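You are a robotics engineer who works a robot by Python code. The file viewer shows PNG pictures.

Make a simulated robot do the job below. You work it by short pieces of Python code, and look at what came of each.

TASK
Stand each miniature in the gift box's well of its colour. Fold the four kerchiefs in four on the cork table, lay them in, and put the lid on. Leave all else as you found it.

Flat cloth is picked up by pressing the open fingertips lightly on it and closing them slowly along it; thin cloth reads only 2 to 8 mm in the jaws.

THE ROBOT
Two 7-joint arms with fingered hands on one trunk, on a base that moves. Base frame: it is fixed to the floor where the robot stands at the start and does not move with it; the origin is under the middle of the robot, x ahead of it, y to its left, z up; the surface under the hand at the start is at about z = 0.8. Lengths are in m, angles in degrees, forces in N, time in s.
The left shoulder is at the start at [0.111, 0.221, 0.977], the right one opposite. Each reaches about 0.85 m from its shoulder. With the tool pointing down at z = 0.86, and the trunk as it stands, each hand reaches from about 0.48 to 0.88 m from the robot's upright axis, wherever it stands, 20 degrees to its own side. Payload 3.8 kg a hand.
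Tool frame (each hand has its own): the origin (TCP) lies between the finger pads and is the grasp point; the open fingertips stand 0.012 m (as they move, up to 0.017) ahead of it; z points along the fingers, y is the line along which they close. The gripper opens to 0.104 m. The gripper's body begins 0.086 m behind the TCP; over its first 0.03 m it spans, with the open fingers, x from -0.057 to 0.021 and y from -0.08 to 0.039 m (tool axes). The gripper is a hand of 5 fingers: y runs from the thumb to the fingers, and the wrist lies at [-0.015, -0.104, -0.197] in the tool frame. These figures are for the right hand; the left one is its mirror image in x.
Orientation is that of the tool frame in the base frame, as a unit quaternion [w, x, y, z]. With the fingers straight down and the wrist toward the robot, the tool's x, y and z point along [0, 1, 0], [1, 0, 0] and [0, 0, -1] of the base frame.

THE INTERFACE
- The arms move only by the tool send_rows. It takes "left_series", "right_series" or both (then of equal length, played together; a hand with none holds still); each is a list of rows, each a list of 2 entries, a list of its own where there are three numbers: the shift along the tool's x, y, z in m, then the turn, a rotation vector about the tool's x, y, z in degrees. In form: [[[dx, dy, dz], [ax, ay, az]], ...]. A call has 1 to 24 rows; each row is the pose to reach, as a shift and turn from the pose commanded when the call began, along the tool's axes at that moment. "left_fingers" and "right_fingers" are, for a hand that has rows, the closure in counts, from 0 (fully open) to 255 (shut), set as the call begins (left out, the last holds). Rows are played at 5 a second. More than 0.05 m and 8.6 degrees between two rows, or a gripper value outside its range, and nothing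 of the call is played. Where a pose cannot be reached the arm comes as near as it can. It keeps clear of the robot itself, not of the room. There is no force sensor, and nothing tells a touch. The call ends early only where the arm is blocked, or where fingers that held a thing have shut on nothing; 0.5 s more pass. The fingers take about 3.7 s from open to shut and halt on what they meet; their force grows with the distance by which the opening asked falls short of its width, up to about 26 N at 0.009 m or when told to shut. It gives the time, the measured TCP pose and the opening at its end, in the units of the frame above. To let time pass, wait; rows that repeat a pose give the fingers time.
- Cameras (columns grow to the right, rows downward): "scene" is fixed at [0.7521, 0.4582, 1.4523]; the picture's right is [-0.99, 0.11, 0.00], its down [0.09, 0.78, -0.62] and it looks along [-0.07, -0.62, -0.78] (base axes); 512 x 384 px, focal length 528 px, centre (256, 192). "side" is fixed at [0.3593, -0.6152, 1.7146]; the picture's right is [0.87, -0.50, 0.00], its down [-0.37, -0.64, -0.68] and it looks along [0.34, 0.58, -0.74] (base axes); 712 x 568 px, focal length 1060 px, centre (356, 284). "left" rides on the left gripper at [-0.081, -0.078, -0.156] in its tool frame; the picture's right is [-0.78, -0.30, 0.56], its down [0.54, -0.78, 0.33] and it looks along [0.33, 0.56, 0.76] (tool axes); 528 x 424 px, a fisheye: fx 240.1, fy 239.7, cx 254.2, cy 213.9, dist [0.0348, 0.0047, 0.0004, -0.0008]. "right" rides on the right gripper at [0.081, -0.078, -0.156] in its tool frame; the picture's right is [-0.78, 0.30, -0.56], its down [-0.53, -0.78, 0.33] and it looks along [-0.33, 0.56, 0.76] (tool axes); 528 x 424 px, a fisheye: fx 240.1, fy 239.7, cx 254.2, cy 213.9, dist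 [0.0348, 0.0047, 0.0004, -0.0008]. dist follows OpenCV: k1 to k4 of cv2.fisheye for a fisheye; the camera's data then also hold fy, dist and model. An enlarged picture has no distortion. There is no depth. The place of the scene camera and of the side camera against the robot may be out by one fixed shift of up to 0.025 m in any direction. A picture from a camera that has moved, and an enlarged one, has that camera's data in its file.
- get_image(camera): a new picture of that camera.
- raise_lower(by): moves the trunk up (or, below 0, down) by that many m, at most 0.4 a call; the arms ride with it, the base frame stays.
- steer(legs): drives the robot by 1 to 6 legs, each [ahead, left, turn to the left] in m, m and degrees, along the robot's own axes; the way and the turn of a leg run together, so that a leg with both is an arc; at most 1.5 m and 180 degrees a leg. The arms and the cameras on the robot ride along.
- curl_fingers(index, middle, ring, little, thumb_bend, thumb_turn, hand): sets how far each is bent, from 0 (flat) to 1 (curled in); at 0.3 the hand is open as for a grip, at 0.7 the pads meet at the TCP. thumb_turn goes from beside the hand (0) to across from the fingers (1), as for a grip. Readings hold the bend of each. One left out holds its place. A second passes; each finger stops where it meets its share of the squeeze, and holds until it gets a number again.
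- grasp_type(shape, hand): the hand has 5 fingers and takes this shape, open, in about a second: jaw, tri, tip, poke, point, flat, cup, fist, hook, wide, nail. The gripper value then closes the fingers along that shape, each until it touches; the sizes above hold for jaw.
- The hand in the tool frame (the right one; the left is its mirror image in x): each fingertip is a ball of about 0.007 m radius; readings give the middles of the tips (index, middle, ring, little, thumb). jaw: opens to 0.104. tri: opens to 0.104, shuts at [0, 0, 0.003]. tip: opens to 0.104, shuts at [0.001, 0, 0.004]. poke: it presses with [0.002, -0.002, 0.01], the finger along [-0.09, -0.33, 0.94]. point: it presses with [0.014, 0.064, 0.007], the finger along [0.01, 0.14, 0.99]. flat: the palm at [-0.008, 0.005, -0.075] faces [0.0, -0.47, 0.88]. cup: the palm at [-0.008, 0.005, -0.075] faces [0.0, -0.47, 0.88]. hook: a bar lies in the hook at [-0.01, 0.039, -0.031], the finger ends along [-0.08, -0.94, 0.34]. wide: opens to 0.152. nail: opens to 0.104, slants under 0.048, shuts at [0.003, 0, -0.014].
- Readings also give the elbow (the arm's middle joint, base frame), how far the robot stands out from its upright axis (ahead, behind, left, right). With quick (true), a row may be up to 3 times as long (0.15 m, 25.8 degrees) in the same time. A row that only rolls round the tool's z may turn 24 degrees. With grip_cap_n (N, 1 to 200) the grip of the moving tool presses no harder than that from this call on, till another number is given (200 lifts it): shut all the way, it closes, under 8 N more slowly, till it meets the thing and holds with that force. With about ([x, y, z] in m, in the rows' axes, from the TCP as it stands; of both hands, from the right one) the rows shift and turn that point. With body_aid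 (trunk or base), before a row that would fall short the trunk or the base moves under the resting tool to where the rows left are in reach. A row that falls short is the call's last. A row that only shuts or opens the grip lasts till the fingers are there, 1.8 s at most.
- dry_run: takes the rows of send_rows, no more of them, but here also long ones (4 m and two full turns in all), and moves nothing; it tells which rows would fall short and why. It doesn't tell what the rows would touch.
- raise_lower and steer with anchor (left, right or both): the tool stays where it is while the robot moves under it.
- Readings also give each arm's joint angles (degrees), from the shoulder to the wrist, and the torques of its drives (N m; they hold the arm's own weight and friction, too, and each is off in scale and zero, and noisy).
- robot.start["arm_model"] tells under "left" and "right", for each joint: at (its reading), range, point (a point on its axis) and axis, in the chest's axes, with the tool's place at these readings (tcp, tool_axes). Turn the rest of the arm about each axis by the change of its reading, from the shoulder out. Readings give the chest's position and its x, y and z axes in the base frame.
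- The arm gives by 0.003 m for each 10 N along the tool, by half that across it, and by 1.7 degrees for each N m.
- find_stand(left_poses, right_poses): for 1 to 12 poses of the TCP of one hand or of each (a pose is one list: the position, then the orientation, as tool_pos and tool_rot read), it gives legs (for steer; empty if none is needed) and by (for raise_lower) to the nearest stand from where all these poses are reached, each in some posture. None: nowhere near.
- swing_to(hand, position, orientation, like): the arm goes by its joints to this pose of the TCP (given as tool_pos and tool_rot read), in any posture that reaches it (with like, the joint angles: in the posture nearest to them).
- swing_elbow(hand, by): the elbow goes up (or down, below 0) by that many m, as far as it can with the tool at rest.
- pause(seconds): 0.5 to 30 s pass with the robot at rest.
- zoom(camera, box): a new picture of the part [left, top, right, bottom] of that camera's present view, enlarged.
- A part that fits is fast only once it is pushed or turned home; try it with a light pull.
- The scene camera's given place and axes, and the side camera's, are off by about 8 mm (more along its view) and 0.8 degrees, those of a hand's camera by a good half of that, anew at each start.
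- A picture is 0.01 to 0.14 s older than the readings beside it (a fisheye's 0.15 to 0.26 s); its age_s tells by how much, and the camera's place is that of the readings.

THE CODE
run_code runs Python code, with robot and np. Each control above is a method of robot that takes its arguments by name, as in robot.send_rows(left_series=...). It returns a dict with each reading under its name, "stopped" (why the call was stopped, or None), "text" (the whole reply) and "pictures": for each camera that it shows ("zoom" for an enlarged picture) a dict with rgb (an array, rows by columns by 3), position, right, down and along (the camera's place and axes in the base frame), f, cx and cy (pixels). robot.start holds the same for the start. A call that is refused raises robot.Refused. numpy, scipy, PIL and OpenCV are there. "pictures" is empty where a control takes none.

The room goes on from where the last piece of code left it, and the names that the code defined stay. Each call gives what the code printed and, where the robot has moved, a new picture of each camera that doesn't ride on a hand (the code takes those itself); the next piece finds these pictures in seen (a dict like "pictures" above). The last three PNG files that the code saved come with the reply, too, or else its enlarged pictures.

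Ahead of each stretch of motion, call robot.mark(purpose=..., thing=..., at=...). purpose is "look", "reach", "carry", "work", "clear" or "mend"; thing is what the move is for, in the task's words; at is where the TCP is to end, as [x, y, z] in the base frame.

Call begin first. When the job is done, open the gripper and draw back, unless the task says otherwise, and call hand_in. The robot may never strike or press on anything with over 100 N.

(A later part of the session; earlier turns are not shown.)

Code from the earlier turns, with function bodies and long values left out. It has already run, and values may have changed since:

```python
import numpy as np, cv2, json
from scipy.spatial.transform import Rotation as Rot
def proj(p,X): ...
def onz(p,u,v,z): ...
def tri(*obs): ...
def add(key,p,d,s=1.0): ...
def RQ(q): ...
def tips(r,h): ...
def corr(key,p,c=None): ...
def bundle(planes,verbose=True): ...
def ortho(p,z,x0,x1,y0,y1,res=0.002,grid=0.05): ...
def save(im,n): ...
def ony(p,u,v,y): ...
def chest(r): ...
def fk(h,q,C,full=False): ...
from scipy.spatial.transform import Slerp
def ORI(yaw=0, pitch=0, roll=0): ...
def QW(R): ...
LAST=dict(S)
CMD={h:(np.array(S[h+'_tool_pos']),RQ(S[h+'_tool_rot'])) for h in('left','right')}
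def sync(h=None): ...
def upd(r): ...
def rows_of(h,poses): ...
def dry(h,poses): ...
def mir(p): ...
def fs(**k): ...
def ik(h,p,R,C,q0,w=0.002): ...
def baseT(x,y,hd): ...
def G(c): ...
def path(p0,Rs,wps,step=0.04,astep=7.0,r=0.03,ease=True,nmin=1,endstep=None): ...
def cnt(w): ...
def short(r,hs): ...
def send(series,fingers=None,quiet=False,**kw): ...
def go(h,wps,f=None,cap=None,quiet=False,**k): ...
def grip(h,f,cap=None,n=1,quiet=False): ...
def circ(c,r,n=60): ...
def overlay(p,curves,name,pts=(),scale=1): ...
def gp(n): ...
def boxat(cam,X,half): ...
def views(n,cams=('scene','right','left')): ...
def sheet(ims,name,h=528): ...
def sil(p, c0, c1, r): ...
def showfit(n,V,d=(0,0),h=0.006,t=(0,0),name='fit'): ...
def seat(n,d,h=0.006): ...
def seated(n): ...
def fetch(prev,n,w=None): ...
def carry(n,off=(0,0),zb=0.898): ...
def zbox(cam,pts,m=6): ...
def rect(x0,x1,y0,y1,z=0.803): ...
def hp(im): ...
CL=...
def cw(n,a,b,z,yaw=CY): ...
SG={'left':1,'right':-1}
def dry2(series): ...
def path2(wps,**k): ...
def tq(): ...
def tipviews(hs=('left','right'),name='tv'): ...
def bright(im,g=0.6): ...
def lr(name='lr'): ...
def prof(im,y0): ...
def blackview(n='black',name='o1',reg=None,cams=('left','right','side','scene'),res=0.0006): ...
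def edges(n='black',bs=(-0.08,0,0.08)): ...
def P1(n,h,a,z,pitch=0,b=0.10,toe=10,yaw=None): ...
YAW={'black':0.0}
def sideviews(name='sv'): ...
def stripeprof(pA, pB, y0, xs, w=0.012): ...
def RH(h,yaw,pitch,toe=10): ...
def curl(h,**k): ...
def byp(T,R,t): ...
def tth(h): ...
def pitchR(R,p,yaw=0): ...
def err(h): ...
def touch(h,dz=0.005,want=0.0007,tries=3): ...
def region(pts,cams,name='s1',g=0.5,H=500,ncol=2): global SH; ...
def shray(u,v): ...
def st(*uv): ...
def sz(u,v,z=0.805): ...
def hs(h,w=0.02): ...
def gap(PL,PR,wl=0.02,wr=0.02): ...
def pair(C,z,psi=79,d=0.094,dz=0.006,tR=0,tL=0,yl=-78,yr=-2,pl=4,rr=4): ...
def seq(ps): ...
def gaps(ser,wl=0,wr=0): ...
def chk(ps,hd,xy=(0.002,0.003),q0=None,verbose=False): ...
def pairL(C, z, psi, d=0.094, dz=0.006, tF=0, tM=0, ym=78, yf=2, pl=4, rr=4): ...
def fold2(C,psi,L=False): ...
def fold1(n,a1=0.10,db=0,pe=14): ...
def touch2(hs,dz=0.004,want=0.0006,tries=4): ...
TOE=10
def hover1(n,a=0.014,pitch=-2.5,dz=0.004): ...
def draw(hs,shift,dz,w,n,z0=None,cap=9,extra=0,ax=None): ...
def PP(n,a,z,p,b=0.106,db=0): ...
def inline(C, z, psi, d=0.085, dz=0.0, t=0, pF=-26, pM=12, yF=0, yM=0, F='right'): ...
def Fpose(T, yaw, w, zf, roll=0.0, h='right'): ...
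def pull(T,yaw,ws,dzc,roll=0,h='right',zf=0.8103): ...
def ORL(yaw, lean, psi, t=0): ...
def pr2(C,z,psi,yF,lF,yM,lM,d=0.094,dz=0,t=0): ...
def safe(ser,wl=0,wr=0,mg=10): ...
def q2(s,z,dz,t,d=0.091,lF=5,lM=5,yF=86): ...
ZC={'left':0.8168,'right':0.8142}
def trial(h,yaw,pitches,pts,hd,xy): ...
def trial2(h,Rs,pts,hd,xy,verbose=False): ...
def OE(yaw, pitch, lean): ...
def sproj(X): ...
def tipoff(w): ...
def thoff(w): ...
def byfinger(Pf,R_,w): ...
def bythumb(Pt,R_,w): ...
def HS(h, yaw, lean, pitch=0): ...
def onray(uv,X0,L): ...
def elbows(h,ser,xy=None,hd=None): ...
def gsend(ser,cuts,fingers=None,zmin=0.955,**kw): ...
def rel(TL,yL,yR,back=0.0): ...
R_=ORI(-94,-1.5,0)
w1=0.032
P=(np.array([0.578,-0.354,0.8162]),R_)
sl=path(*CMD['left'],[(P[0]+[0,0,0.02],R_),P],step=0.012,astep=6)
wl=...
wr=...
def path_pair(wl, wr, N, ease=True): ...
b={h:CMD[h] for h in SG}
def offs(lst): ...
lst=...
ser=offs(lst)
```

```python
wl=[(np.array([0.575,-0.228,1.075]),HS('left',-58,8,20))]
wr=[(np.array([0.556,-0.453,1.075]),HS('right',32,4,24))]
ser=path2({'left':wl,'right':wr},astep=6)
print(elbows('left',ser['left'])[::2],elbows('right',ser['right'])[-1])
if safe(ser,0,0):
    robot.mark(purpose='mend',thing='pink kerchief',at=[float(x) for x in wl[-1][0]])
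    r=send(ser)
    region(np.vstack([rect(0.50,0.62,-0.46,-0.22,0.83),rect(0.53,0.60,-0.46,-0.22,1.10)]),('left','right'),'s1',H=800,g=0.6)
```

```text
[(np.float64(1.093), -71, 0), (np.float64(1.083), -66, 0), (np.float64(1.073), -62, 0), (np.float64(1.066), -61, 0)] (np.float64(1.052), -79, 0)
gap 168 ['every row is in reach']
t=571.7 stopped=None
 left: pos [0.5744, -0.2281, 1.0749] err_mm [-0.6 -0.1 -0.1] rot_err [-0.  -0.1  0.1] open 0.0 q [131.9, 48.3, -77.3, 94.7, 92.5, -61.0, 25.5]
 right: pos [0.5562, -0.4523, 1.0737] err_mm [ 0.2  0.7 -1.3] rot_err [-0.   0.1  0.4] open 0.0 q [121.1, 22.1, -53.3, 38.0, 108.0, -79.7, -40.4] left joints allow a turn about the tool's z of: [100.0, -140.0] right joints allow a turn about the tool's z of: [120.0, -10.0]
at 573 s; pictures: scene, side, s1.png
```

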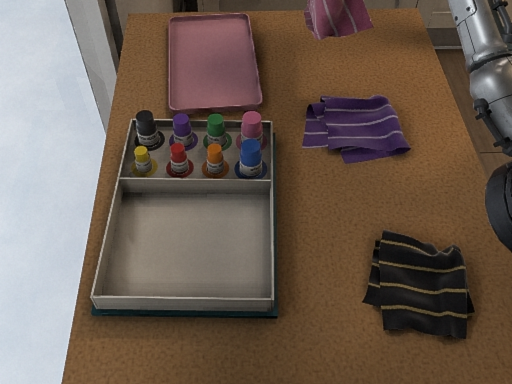

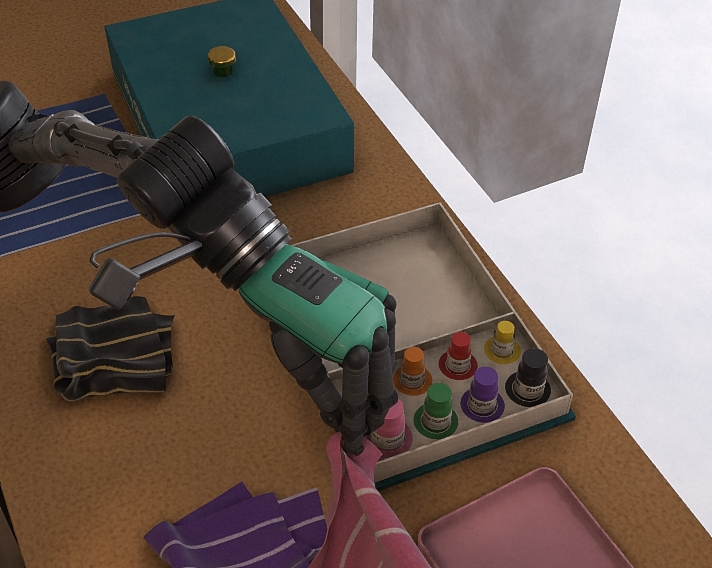

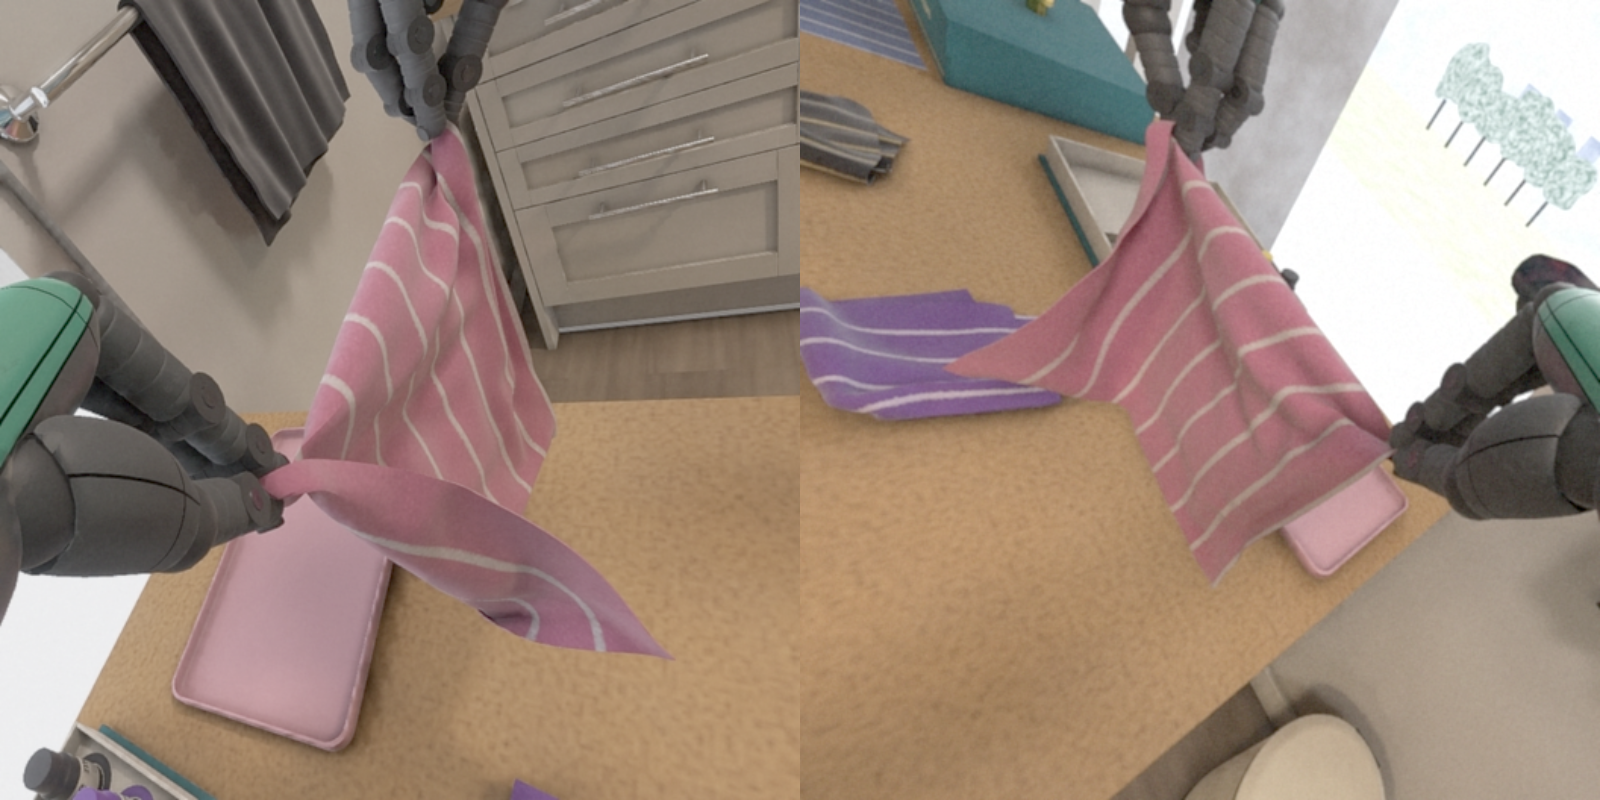

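```python
wl=[(np.array([0.41,-0.222,1.078]),HS('left',-98,6,18))]
wr=[(np.array([0.392,-0.446,1.078]),HS('right',25,4,22))]
ser=path2({'left':wl,'right':wr},astep=6,step=0.025)
print(elbows('left',ser['left'])[::2],elbows('right',ser['right'])[-1])
if safe(ser,0,0):
    robot.mark(purpose='mend',thing='pink kerchief',at=[float(x) for x in wl[-1][0]])
    r=send(ser);print(LAST['left_elbow'])
    region(np.vstack([rect(0.33,0.46,-0.46,-0.20,0.83),rect(0.36,0.44,-0.46,-0.22,1.10)]),('left','right','scene'),'s1',H=650,g=0.6)
```

```text
[(np.float64(1.063), -61, 0), (np.float64(1.057), -62, 0), (np.float64(1.052), -64, 0), (np.float64(1.05), -66, 0)] (np.float64(1.0), -76, 0)
gap 163 ['every row is in reach']
t=576.3 stopped=None
 left: pos [0.4098, -0.2219, 1.0779] err_mm [-0.2  0.1 -0.1] rot_err [-0.2 -0.2 -0.1] open 0.0 q [127.3, 47.0, -66.7, 103.2, 120.8, -65.9, -2.7]
 right: pos [0.3924, -0.4465, 1.0771] err_mm [ 0.4 -0.5 -0.9] rot_err [ 0.1 -0.1  0.6] open 0.0 q [111.8, 58.0, -49.7, 91.1, 113.4, -75.4, -14.4] left joints allow a turn about the tool's z of: [90.0, -160.0] right joints allow a turn about the tool's z of: [180.0, -70.0]
[0.458, 0.209, 1.0541]
at 578 s; pictures: scene, side, s1.png
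```

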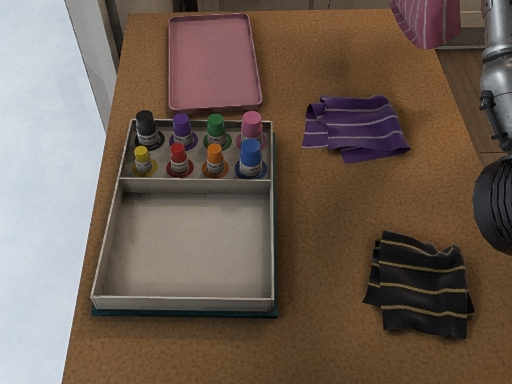

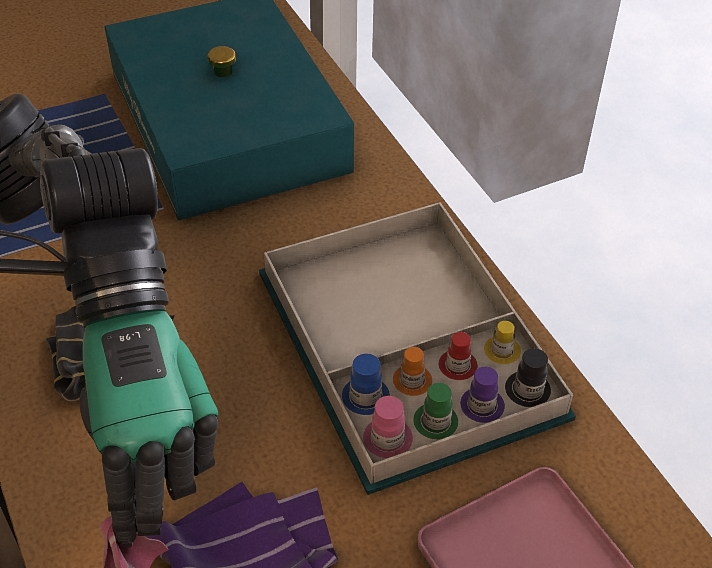

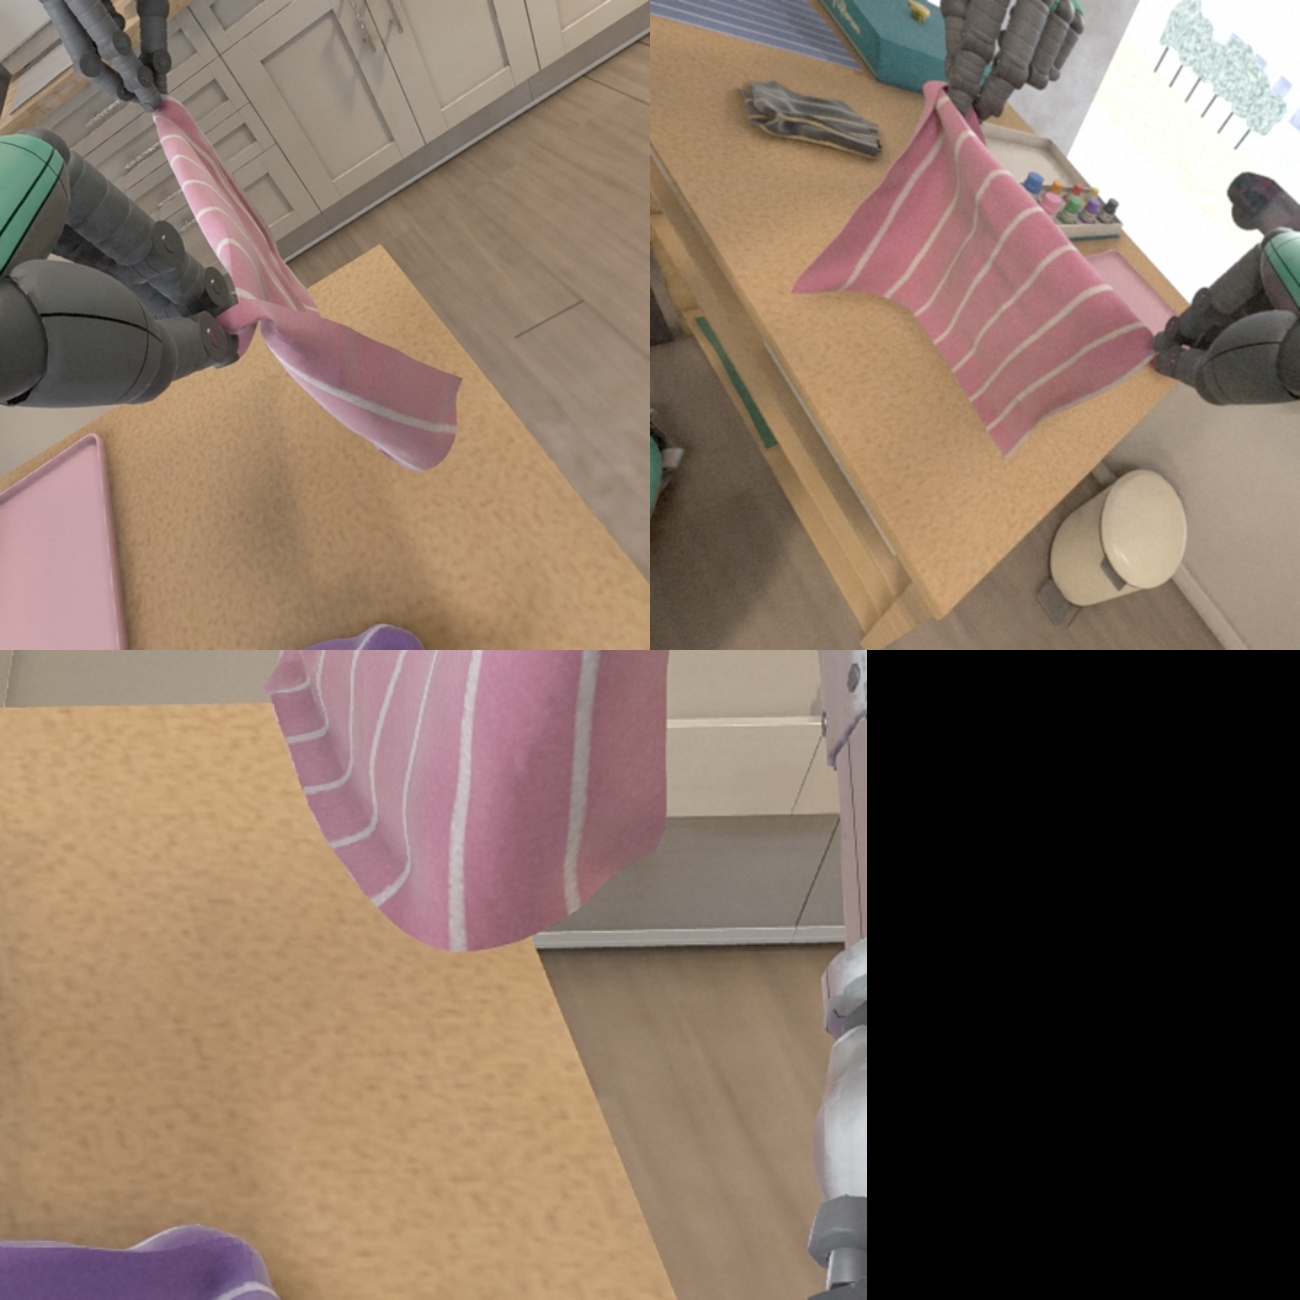

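```python
wl=[(np.array([0.415,-0.222,1.045]),HS('left',-92,6,16)),(np.array([0.60,-0.238,0.848]),HS('left',-70,0,6)),(np.array([0.625,-0.24,0.838]),HS('left',-68,0,5))]
wr=[(np.array([0.397,-0.446,1.045]),HS('right',25,4,20)),(np.array([0.582,-0.462,0.848]),HS('right',22,0,6)),(np.array([0.607,-0.464,0.838]),HS('right',22,0,6))]
ser=path2({'left':wl,'right':wr},astep=6,step=0.026,r=0.012)
print(elbows('left',ser['left'])[::2],elbows('right',ser['right'])[-1])
if safe(ser,0,0):
    robot.mark(purpose='mend',thing='pink kerchief',at=[float(x) for x in wl[-1][0]])
    r=send(ser);print(LAST['left_elbow'])
    region(np.vstack([rect(0.36,0.64,-0.48,-0.21,0.80),rect(0.40,0.64,-0.46,-0.22,0.85)]),('left','right','scene'),'s1',H=600,g=0.6)
    blackview('pink','o1',reg=(0.33,0.68,-0.50,-0.18),cams=('left','right'))
```

```text
[(np.float64(1.051), -65, 0), (np.float64(1.042), -62, 0), (np.float64(1.033), -60, 0), (np.float64(1.024), -58, 0), (np.float64(1.016), -56, 0), (np.float64(1.008), -54, 0), (np.float64(1.001), -52, 0), (np.float64(0.997), -52, 0)] (np.float64(0.972), -64, 0)
gap 143 ['every row is in reach']
t=584.1 stopped=None
 left: pos [0.6249, -0.2401, 0.8379] err_mm [-0.1 -0.1 -0.1] rot_err [-0.2  0.1 -0.2] open 0.0 q [114.2, 43.5, -87.6, 87.5, 88.1, -53.0, 6.4]
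 right: pos [0.6077, -0.463, 0.837] err_mm [ 0.7  1.  -1. ] rot_err [ 0.2 -0.1  0.2] open 0.0 q [105.9, 18.5, -65.8, 41.2, 93.2, -64.6, -34.7] left joints allow a turn about the tool's z of: [80.0, -150.0] right joints allow a turn about the tool's z of: [110.0, -10.0]
[0.472, 0.1831, 0.9959]
at 584 s; pictures: scene, side, s1.png, o1.png
```

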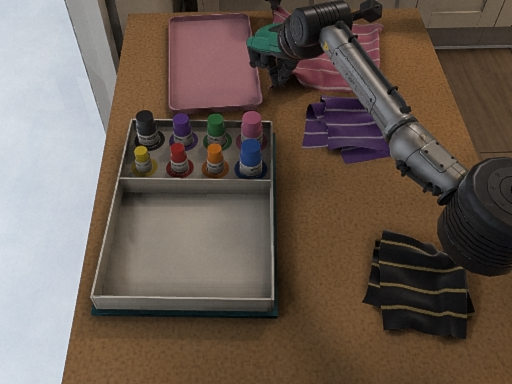

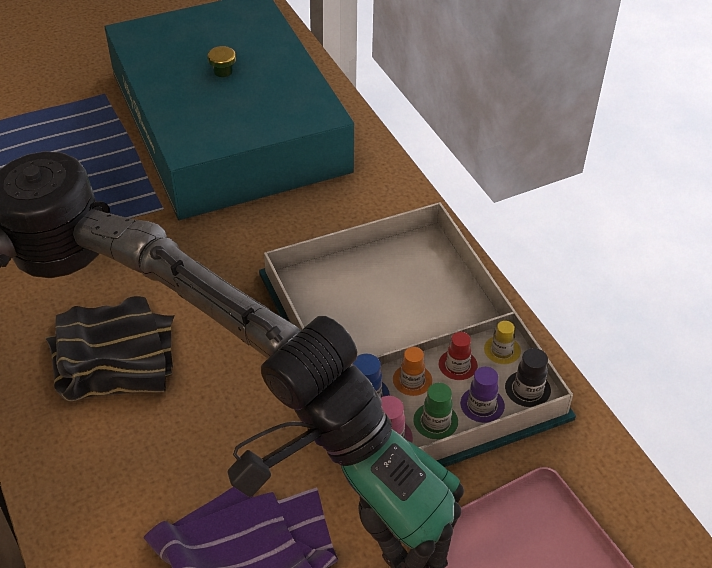

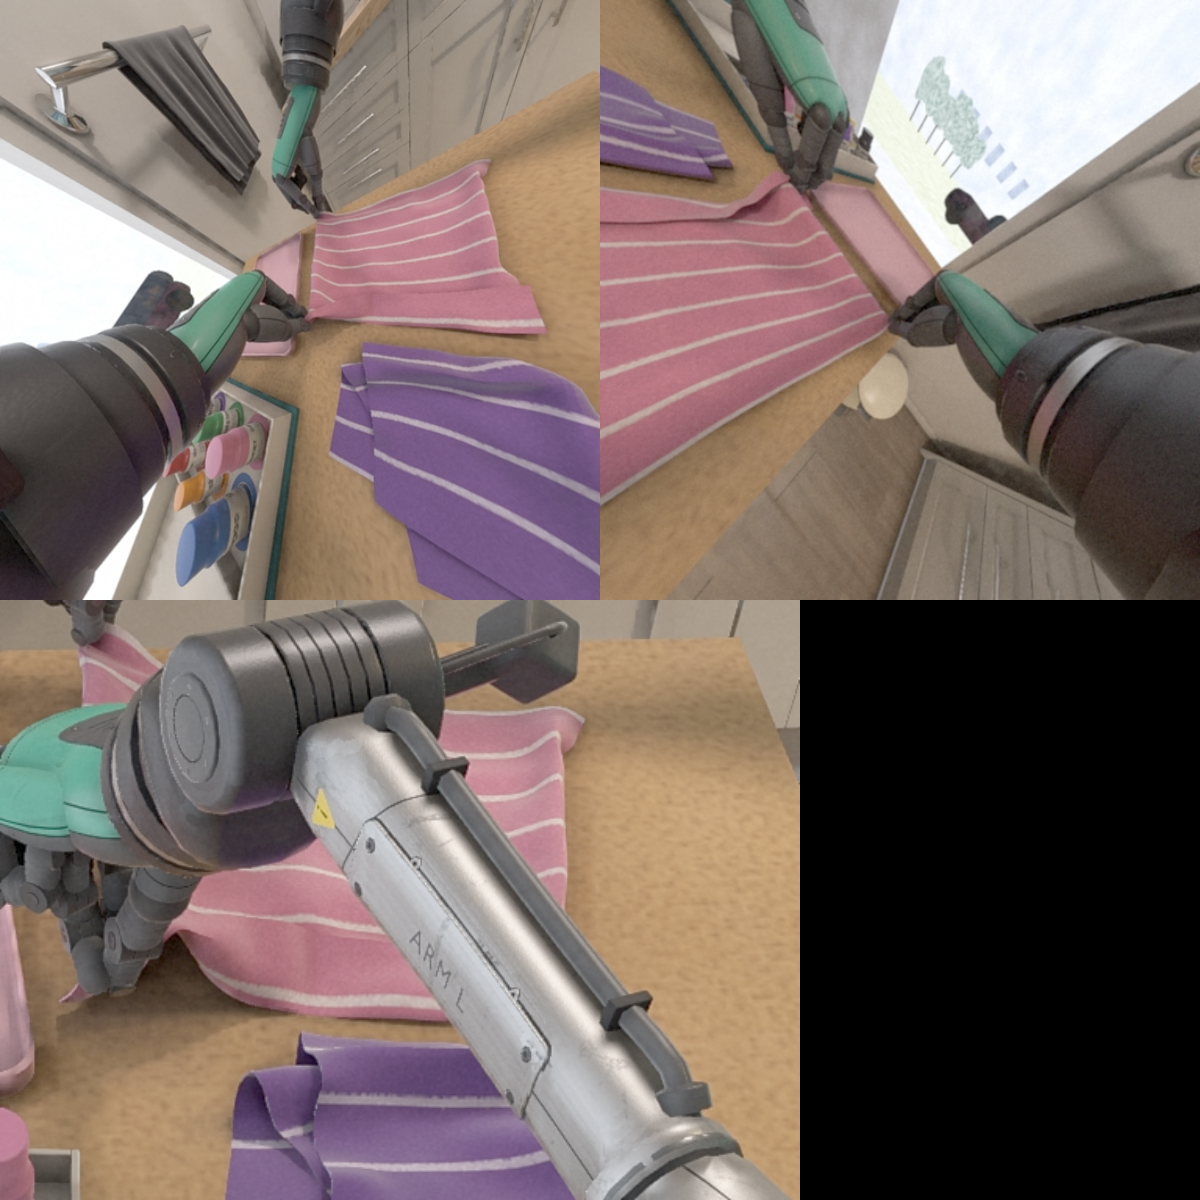

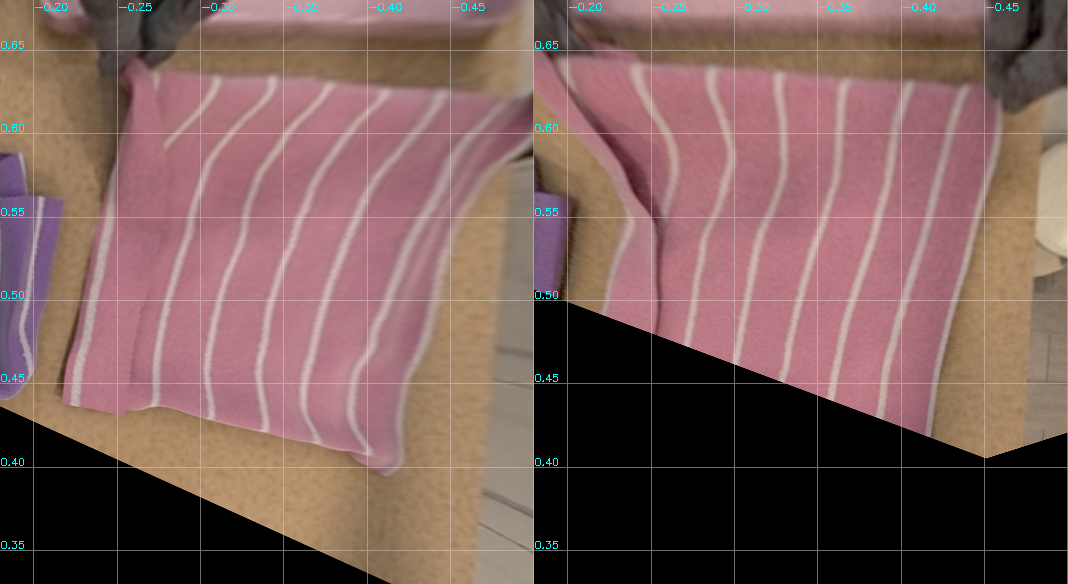

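```python
wl=[(CMD['left'][0]+[0.002,-0.028,-0.006],CMD['left'][1])]
wr=[(CMD['right'][0]+[-0.004,-0.027,-0.006],HS('right',15,0,8))]
ser=path2({'left':wl,'right':wr},step=0.01)
if safe(ser,0,0):
    robot.mark(purpose='clear',thing='pink kerchief',at=[0.60,-0.27,0.88])
    r=send(ser,quiet=True)
    r=send({h:[CMD[h]]*4 for h in SG},{h:cnt(0.04) for h in SG},quiet=True)
    ser=path2({'left':[(CMD['left'][0]+[0,0,0.03],CMD['left'][1]),(np.array([0.56,-0.262,0.875]),ORI(-95,-8,0))],'right':[(CMD['right'][0]+[0,0,0.03],HS('right',12,0,12)),(np.array([0.54,-0.475,0.885]),ORI(0,0,0))]},step=0.025)
    if safe(ser,0.04,0.04):
        r=send(ser);print(LAST['left_elbow'])
        region(np.vstack([rect(0.40,0.65,-0.48,-0.21,0.80),rect(0.42,0.64,-0.46,-0.22,0.83)]),('left','right','scene'),'s1',H=600,g=0.6)
        blackview('pink','o1',reg=(0.36,0.68,-0.52,-0.18),cams=('left','right'))
```

```text
gap 143 ['every row is in reach']
gap 113 ['every row is in reach']
t=589.2 stopped=None
 left: pos [0.5597, -0.2623, 0.8749] err_mm [-0.3 -0.3 -0.1] rot_err [ 0.  -0.3 -0.2] open 0.0394 q [119.2, 30.3, -84.8, 76.1, 104.3, -73.4, -20.0]
 right: pos [0.5409, -0.4748, 0.8842] err_mm [ 0.9  0.2 -0.8] rot_err [ 0.  -0.2  0.3] open 0.0402 q [112.0, 35.0, -73.8, 71.4, 81.3, -69.4, 6.5] left joints allow a turn about the tool's z of: [50.0, -160.0] right joints allow a turn about the tool's z of: [110.0, -50.0]
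[0.4719, 0.117, 1.0211]
at 589 s; pictures: scene, side, s1.png, o1.png
```

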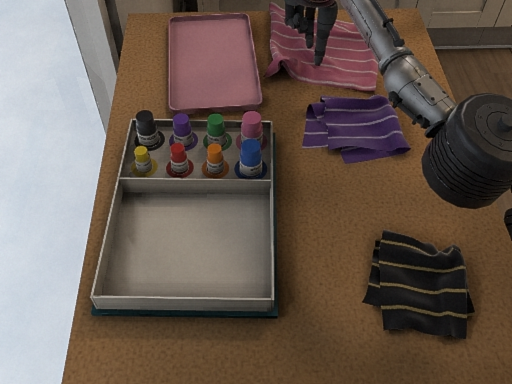

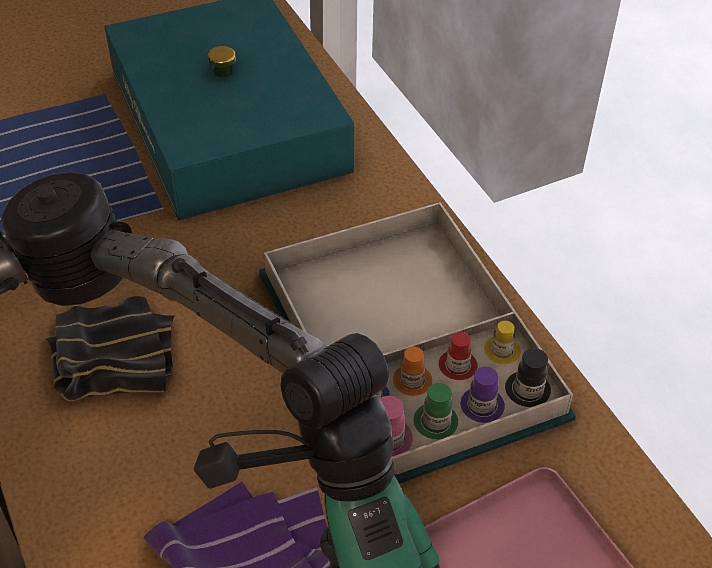

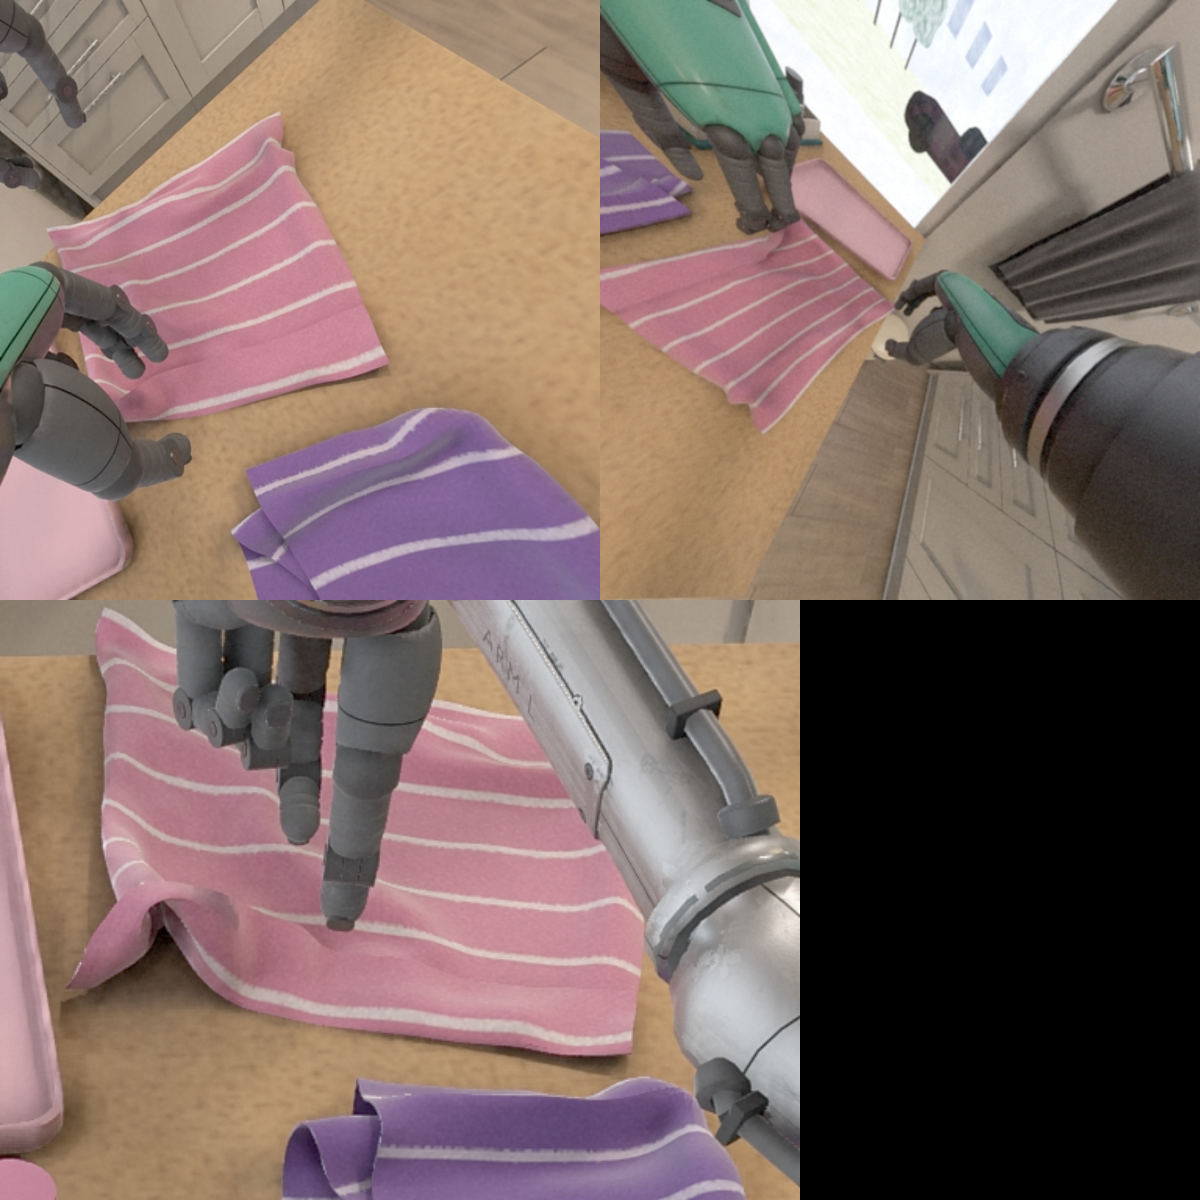

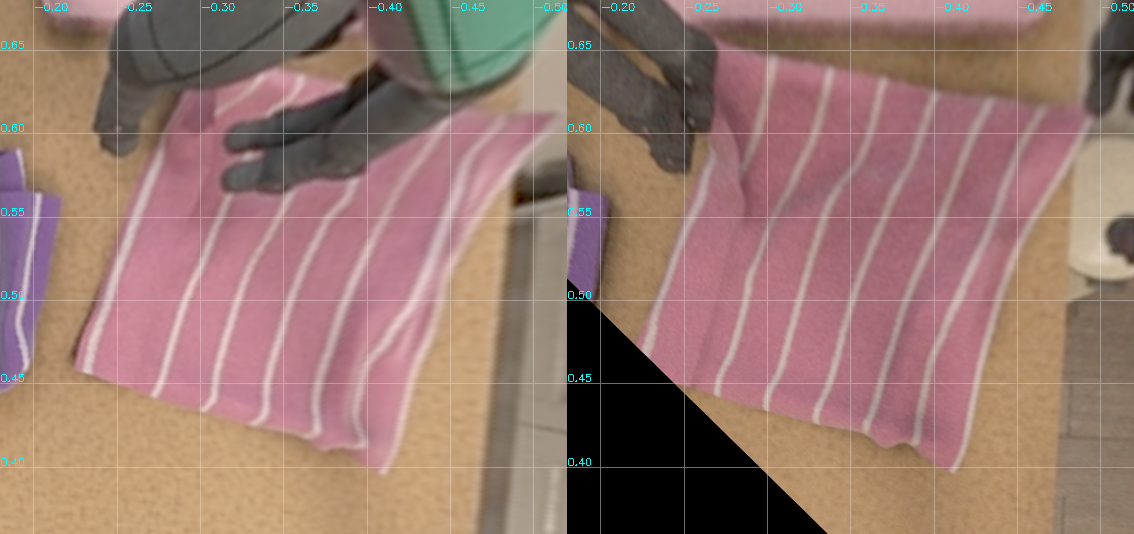

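```python
import time, inspect
from PIL import Image
a=robot.get_image(camera='side')['pictures']['side']['rgb']; Image.fromarray(a).resize((1424,1136),Image.LANCZOS).save('side_full.png')
a=robot.get_image(camera='scene')['pictures']['scene']['rgb']; Image.fromarray(a).resize((1280,960),Image.LANCZOS).save('scene_full.png')
```

```text
at 589 s; pictures: side_full.png, scene_full.png
```

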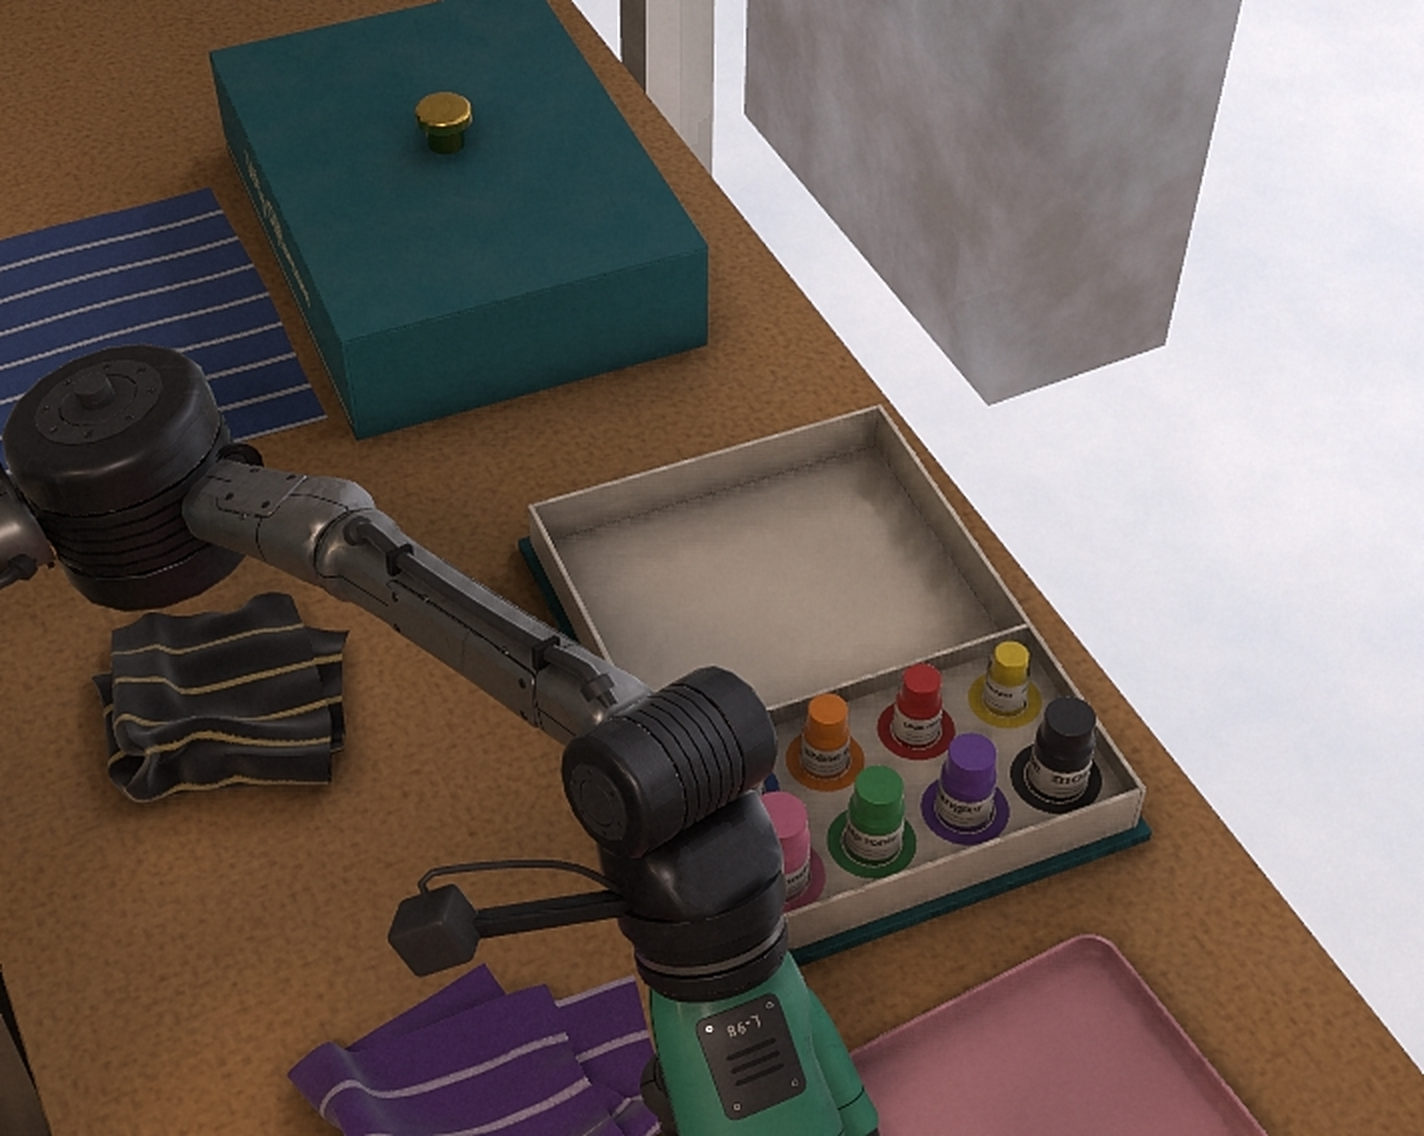

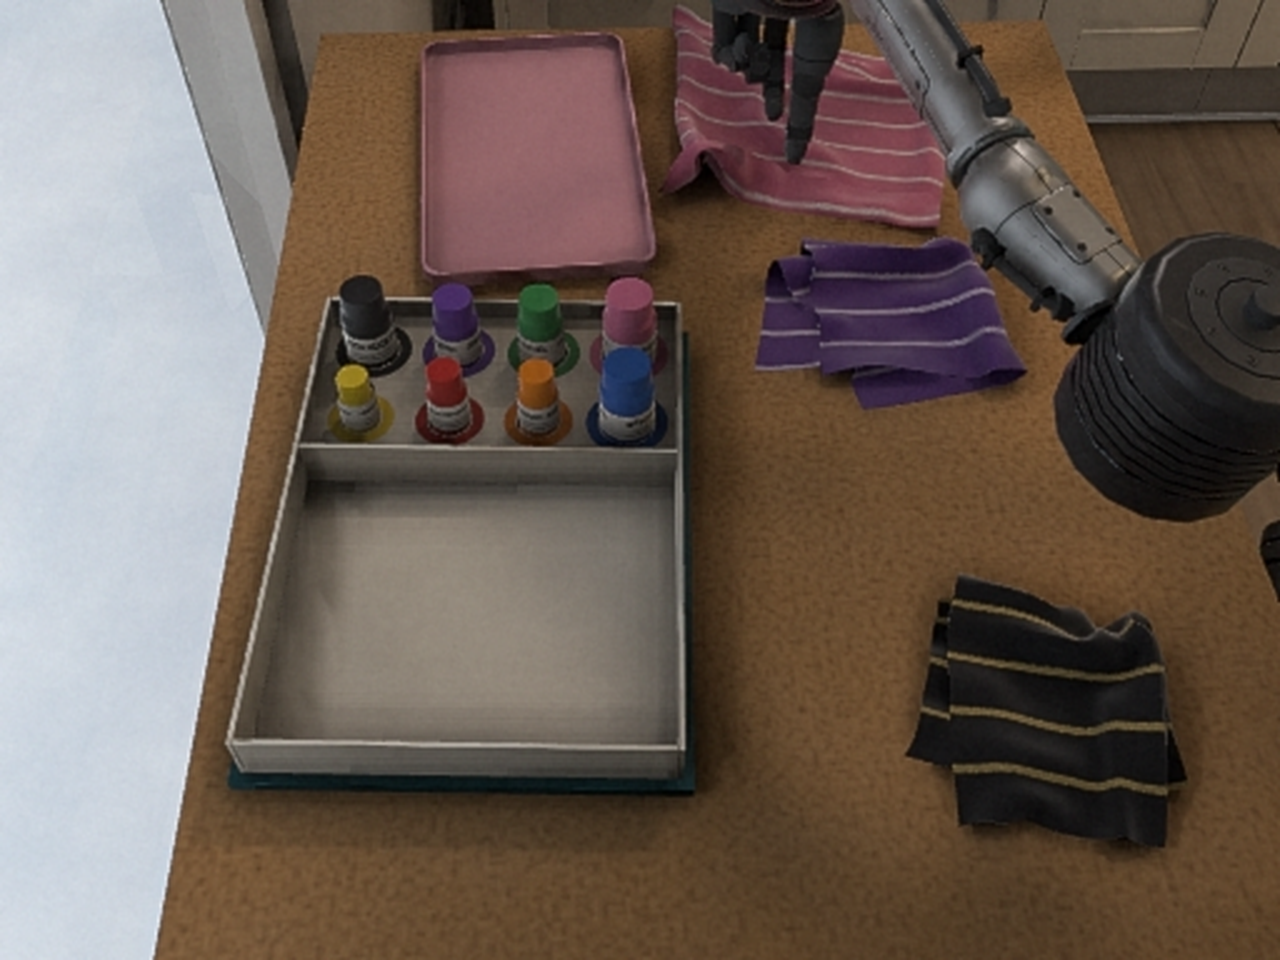

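```python
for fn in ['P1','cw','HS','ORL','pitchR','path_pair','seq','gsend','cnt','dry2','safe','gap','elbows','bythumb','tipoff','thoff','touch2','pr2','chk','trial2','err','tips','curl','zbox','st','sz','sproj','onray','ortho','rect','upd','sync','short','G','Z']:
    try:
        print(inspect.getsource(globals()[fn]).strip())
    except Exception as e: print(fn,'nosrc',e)
print(ZC,TOE,CL,YAW,SG)
blackview('pink','o1',reg=(0.36,0.68,-0.53,-0.18))
```

```text
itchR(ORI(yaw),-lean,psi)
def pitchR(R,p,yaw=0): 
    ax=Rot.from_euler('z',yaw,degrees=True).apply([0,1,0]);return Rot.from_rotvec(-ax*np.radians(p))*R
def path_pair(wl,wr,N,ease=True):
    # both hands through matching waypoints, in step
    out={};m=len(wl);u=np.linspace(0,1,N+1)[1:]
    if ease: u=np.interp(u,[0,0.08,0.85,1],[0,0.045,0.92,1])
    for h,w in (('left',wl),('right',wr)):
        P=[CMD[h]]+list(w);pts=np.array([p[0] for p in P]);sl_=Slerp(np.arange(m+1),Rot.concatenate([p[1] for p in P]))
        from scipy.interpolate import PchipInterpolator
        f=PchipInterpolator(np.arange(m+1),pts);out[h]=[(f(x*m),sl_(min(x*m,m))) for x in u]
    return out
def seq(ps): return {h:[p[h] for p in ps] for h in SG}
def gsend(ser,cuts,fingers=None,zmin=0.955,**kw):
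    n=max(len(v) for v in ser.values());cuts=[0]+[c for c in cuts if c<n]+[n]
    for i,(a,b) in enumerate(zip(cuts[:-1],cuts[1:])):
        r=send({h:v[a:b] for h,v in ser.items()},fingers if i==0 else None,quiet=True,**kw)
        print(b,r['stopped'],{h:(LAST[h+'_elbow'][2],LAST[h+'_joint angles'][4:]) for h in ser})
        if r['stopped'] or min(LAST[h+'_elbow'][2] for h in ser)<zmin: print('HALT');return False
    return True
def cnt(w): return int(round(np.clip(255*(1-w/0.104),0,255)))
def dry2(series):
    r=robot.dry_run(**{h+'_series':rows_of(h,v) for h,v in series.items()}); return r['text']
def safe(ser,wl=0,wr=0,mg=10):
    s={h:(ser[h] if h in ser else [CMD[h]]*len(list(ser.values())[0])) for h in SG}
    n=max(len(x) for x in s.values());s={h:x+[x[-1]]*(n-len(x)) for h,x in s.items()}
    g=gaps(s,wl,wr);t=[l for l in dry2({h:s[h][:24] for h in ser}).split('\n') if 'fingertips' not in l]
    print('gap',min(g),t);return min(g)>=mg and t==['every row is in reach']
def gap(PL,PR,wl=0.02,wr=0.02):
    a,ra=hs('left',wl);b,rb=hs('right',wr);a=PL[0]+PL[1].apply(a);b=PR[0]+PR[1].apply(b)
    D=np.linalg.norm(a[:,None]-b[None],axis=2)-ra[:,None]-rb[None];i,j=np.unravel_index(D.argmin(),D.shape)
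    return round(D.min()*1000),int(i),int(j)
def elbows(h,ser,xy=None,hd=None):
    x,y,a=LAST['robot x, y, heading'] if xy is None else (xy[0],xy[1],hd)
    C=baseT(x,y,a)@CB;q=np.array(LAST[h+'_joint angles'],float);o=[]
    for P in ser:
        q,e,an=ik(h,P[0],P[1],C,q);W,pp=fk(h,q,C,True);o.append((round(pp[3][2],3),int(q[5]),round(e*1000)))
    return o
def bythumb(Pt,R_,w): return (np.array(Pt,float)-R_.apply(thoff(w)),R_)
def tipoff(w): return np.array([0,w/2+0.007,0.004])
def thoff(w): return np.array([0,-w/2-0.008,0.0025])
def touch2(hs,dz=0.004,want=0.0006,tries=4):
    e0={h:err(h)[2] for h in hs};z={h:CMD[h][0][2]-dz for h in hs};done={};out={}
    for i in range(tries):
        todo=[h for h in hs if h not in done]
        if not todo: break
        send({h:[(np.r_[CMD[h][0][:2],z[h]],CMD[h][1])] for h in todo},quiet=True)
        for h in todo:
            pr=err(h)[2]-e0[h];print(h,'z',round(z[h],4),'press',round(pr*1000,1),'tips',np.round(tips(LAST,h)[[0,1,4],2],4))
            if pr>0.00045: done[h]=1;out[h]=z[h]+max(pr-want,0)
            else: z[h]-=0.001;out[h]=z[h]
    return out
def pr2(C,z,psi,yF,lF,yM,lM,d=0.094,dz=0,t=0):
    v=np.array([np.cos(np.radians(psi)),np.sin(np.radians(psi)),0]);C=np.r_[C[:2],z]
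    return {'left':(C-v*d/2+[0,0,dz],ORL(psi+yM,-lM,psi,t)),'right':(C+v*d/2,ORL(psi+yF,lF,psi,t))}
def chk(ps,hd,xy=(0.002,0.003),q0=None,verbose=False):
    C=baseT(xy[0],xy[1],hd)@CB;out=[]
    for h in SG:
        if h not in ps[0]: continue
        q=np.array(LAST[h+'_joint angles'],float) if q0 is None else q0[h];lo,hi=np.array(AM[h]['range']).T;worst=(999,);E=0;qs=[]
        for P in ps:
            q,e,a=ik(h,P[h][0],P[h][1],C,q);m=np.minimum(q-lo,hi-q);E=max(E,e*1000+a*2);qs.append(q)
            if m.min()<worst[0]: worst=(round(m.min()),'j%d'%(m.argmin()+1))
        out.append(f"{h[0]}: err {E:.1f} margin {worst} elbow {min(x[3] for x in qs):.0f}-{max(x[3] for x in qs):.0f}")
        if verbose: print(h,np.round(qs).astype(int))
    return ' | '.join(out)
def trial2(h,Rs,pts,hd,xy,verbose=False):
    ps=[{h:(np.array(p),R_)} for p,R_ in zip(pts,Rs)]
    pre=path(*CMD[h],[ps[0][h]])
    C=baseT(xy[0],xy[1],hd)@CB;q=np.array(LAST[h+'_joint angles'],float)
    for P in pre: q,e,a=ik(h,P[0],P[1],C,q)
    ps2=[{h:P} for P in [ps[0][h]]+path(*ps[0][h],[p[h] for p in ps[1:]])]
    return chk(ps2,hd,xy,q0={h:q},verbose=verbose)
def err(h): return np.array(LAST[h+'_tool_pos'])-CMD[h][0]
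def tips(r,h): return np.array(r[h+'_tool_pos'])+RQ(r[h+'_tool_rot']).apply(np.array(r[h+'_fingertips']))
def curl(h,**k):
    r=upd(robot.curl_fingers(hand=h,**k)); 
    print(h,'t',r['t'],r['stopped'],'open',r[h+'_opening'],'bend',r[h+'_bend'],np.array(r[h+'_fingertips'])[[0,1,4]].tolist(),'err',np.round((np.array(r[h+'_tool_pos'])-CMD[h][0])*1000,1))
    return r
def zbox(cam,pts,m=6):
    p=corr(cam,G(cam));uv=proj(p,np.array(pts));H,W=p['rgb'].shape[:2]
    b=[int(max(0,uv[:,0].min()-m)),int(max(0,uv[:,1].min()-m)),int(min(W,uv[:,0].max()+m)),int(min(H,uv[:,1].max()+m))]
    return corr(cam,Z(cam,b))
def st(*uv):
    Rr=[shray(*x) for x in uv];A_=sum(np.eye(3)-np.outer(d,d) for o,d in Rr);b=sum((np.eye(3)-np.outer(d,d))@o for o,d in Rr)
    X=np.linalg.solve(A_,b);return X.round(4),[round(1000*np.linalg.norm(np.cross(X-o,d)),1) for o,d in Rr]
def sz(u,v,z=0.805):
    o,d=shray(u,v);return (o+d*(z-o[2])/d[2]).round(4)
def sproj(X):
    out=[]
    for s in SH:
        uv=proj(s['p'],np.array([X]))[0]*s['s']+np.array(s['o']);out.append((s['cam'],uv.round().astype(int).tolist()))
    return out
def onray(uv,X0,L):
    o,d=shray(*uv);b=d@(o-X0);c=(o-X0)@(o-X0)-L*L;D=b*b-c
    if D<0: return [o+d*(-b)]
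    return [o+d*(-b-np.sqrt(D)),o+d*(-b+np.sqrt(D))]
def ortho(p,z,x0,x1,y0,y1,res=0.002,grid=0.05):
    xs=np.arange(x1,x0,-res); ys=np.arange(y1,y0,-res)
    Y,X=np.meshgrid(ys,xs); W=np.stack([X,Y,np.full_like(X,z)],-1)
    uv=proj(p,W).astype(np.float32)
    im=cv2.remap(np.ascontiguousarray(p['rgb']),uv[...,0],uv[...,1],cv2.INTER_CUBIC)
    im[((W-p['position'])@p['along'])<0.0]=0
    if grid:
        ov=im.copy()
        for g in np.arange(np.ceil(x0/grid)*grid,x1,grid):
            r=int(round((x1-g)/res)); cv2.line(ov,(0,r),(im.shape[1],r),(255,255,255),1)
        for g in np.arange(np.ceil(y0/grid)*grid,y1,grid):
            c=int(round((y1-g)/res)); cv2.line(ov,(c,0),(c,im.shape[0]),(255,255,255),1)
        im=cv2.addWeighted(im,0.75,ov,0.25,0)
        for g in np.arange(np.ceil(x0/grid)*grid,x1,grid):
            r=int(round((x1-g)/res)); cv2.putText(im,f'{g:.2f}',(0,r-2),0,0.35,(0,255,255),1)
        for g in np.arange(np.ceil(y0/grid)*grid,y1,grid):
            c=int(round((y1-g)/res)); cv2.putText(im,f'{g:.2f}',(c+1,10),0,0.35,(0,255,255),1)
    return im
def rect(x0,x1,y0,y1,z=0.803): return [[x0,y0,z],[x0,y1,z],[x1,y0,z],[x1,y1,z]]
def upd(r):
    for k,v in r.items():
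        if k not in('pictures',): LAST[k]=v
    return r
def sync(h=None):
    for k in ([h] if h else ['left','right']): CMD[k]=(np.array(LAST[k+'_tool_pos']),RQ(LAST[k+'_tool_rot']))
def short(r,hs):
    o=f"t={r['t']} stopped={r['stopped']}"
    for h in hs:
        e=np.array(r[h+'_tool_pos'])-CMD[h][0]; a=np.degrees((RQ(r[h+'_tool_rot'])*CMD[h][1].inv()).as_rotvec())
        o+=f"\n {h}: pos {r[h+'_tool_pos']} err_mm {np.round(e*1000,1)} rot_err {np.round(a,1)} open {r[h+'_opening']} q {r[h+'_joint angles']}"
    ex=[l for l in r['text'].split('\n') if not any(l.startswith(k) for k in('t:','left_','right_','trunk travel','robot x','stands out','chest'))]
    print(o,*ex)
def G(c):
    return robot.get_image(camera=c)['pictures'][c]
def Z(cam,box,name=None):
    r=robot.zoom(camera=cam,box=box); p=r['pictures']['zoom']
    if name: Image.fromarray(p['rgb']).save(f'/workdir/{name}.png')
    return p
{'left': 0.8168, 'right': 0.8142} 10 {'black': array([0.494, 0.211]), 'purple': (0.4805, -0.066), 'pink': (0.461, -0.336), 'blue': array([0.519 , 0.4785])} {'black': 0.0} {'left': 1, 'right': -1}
at 589 s; pictures: o1.png
```

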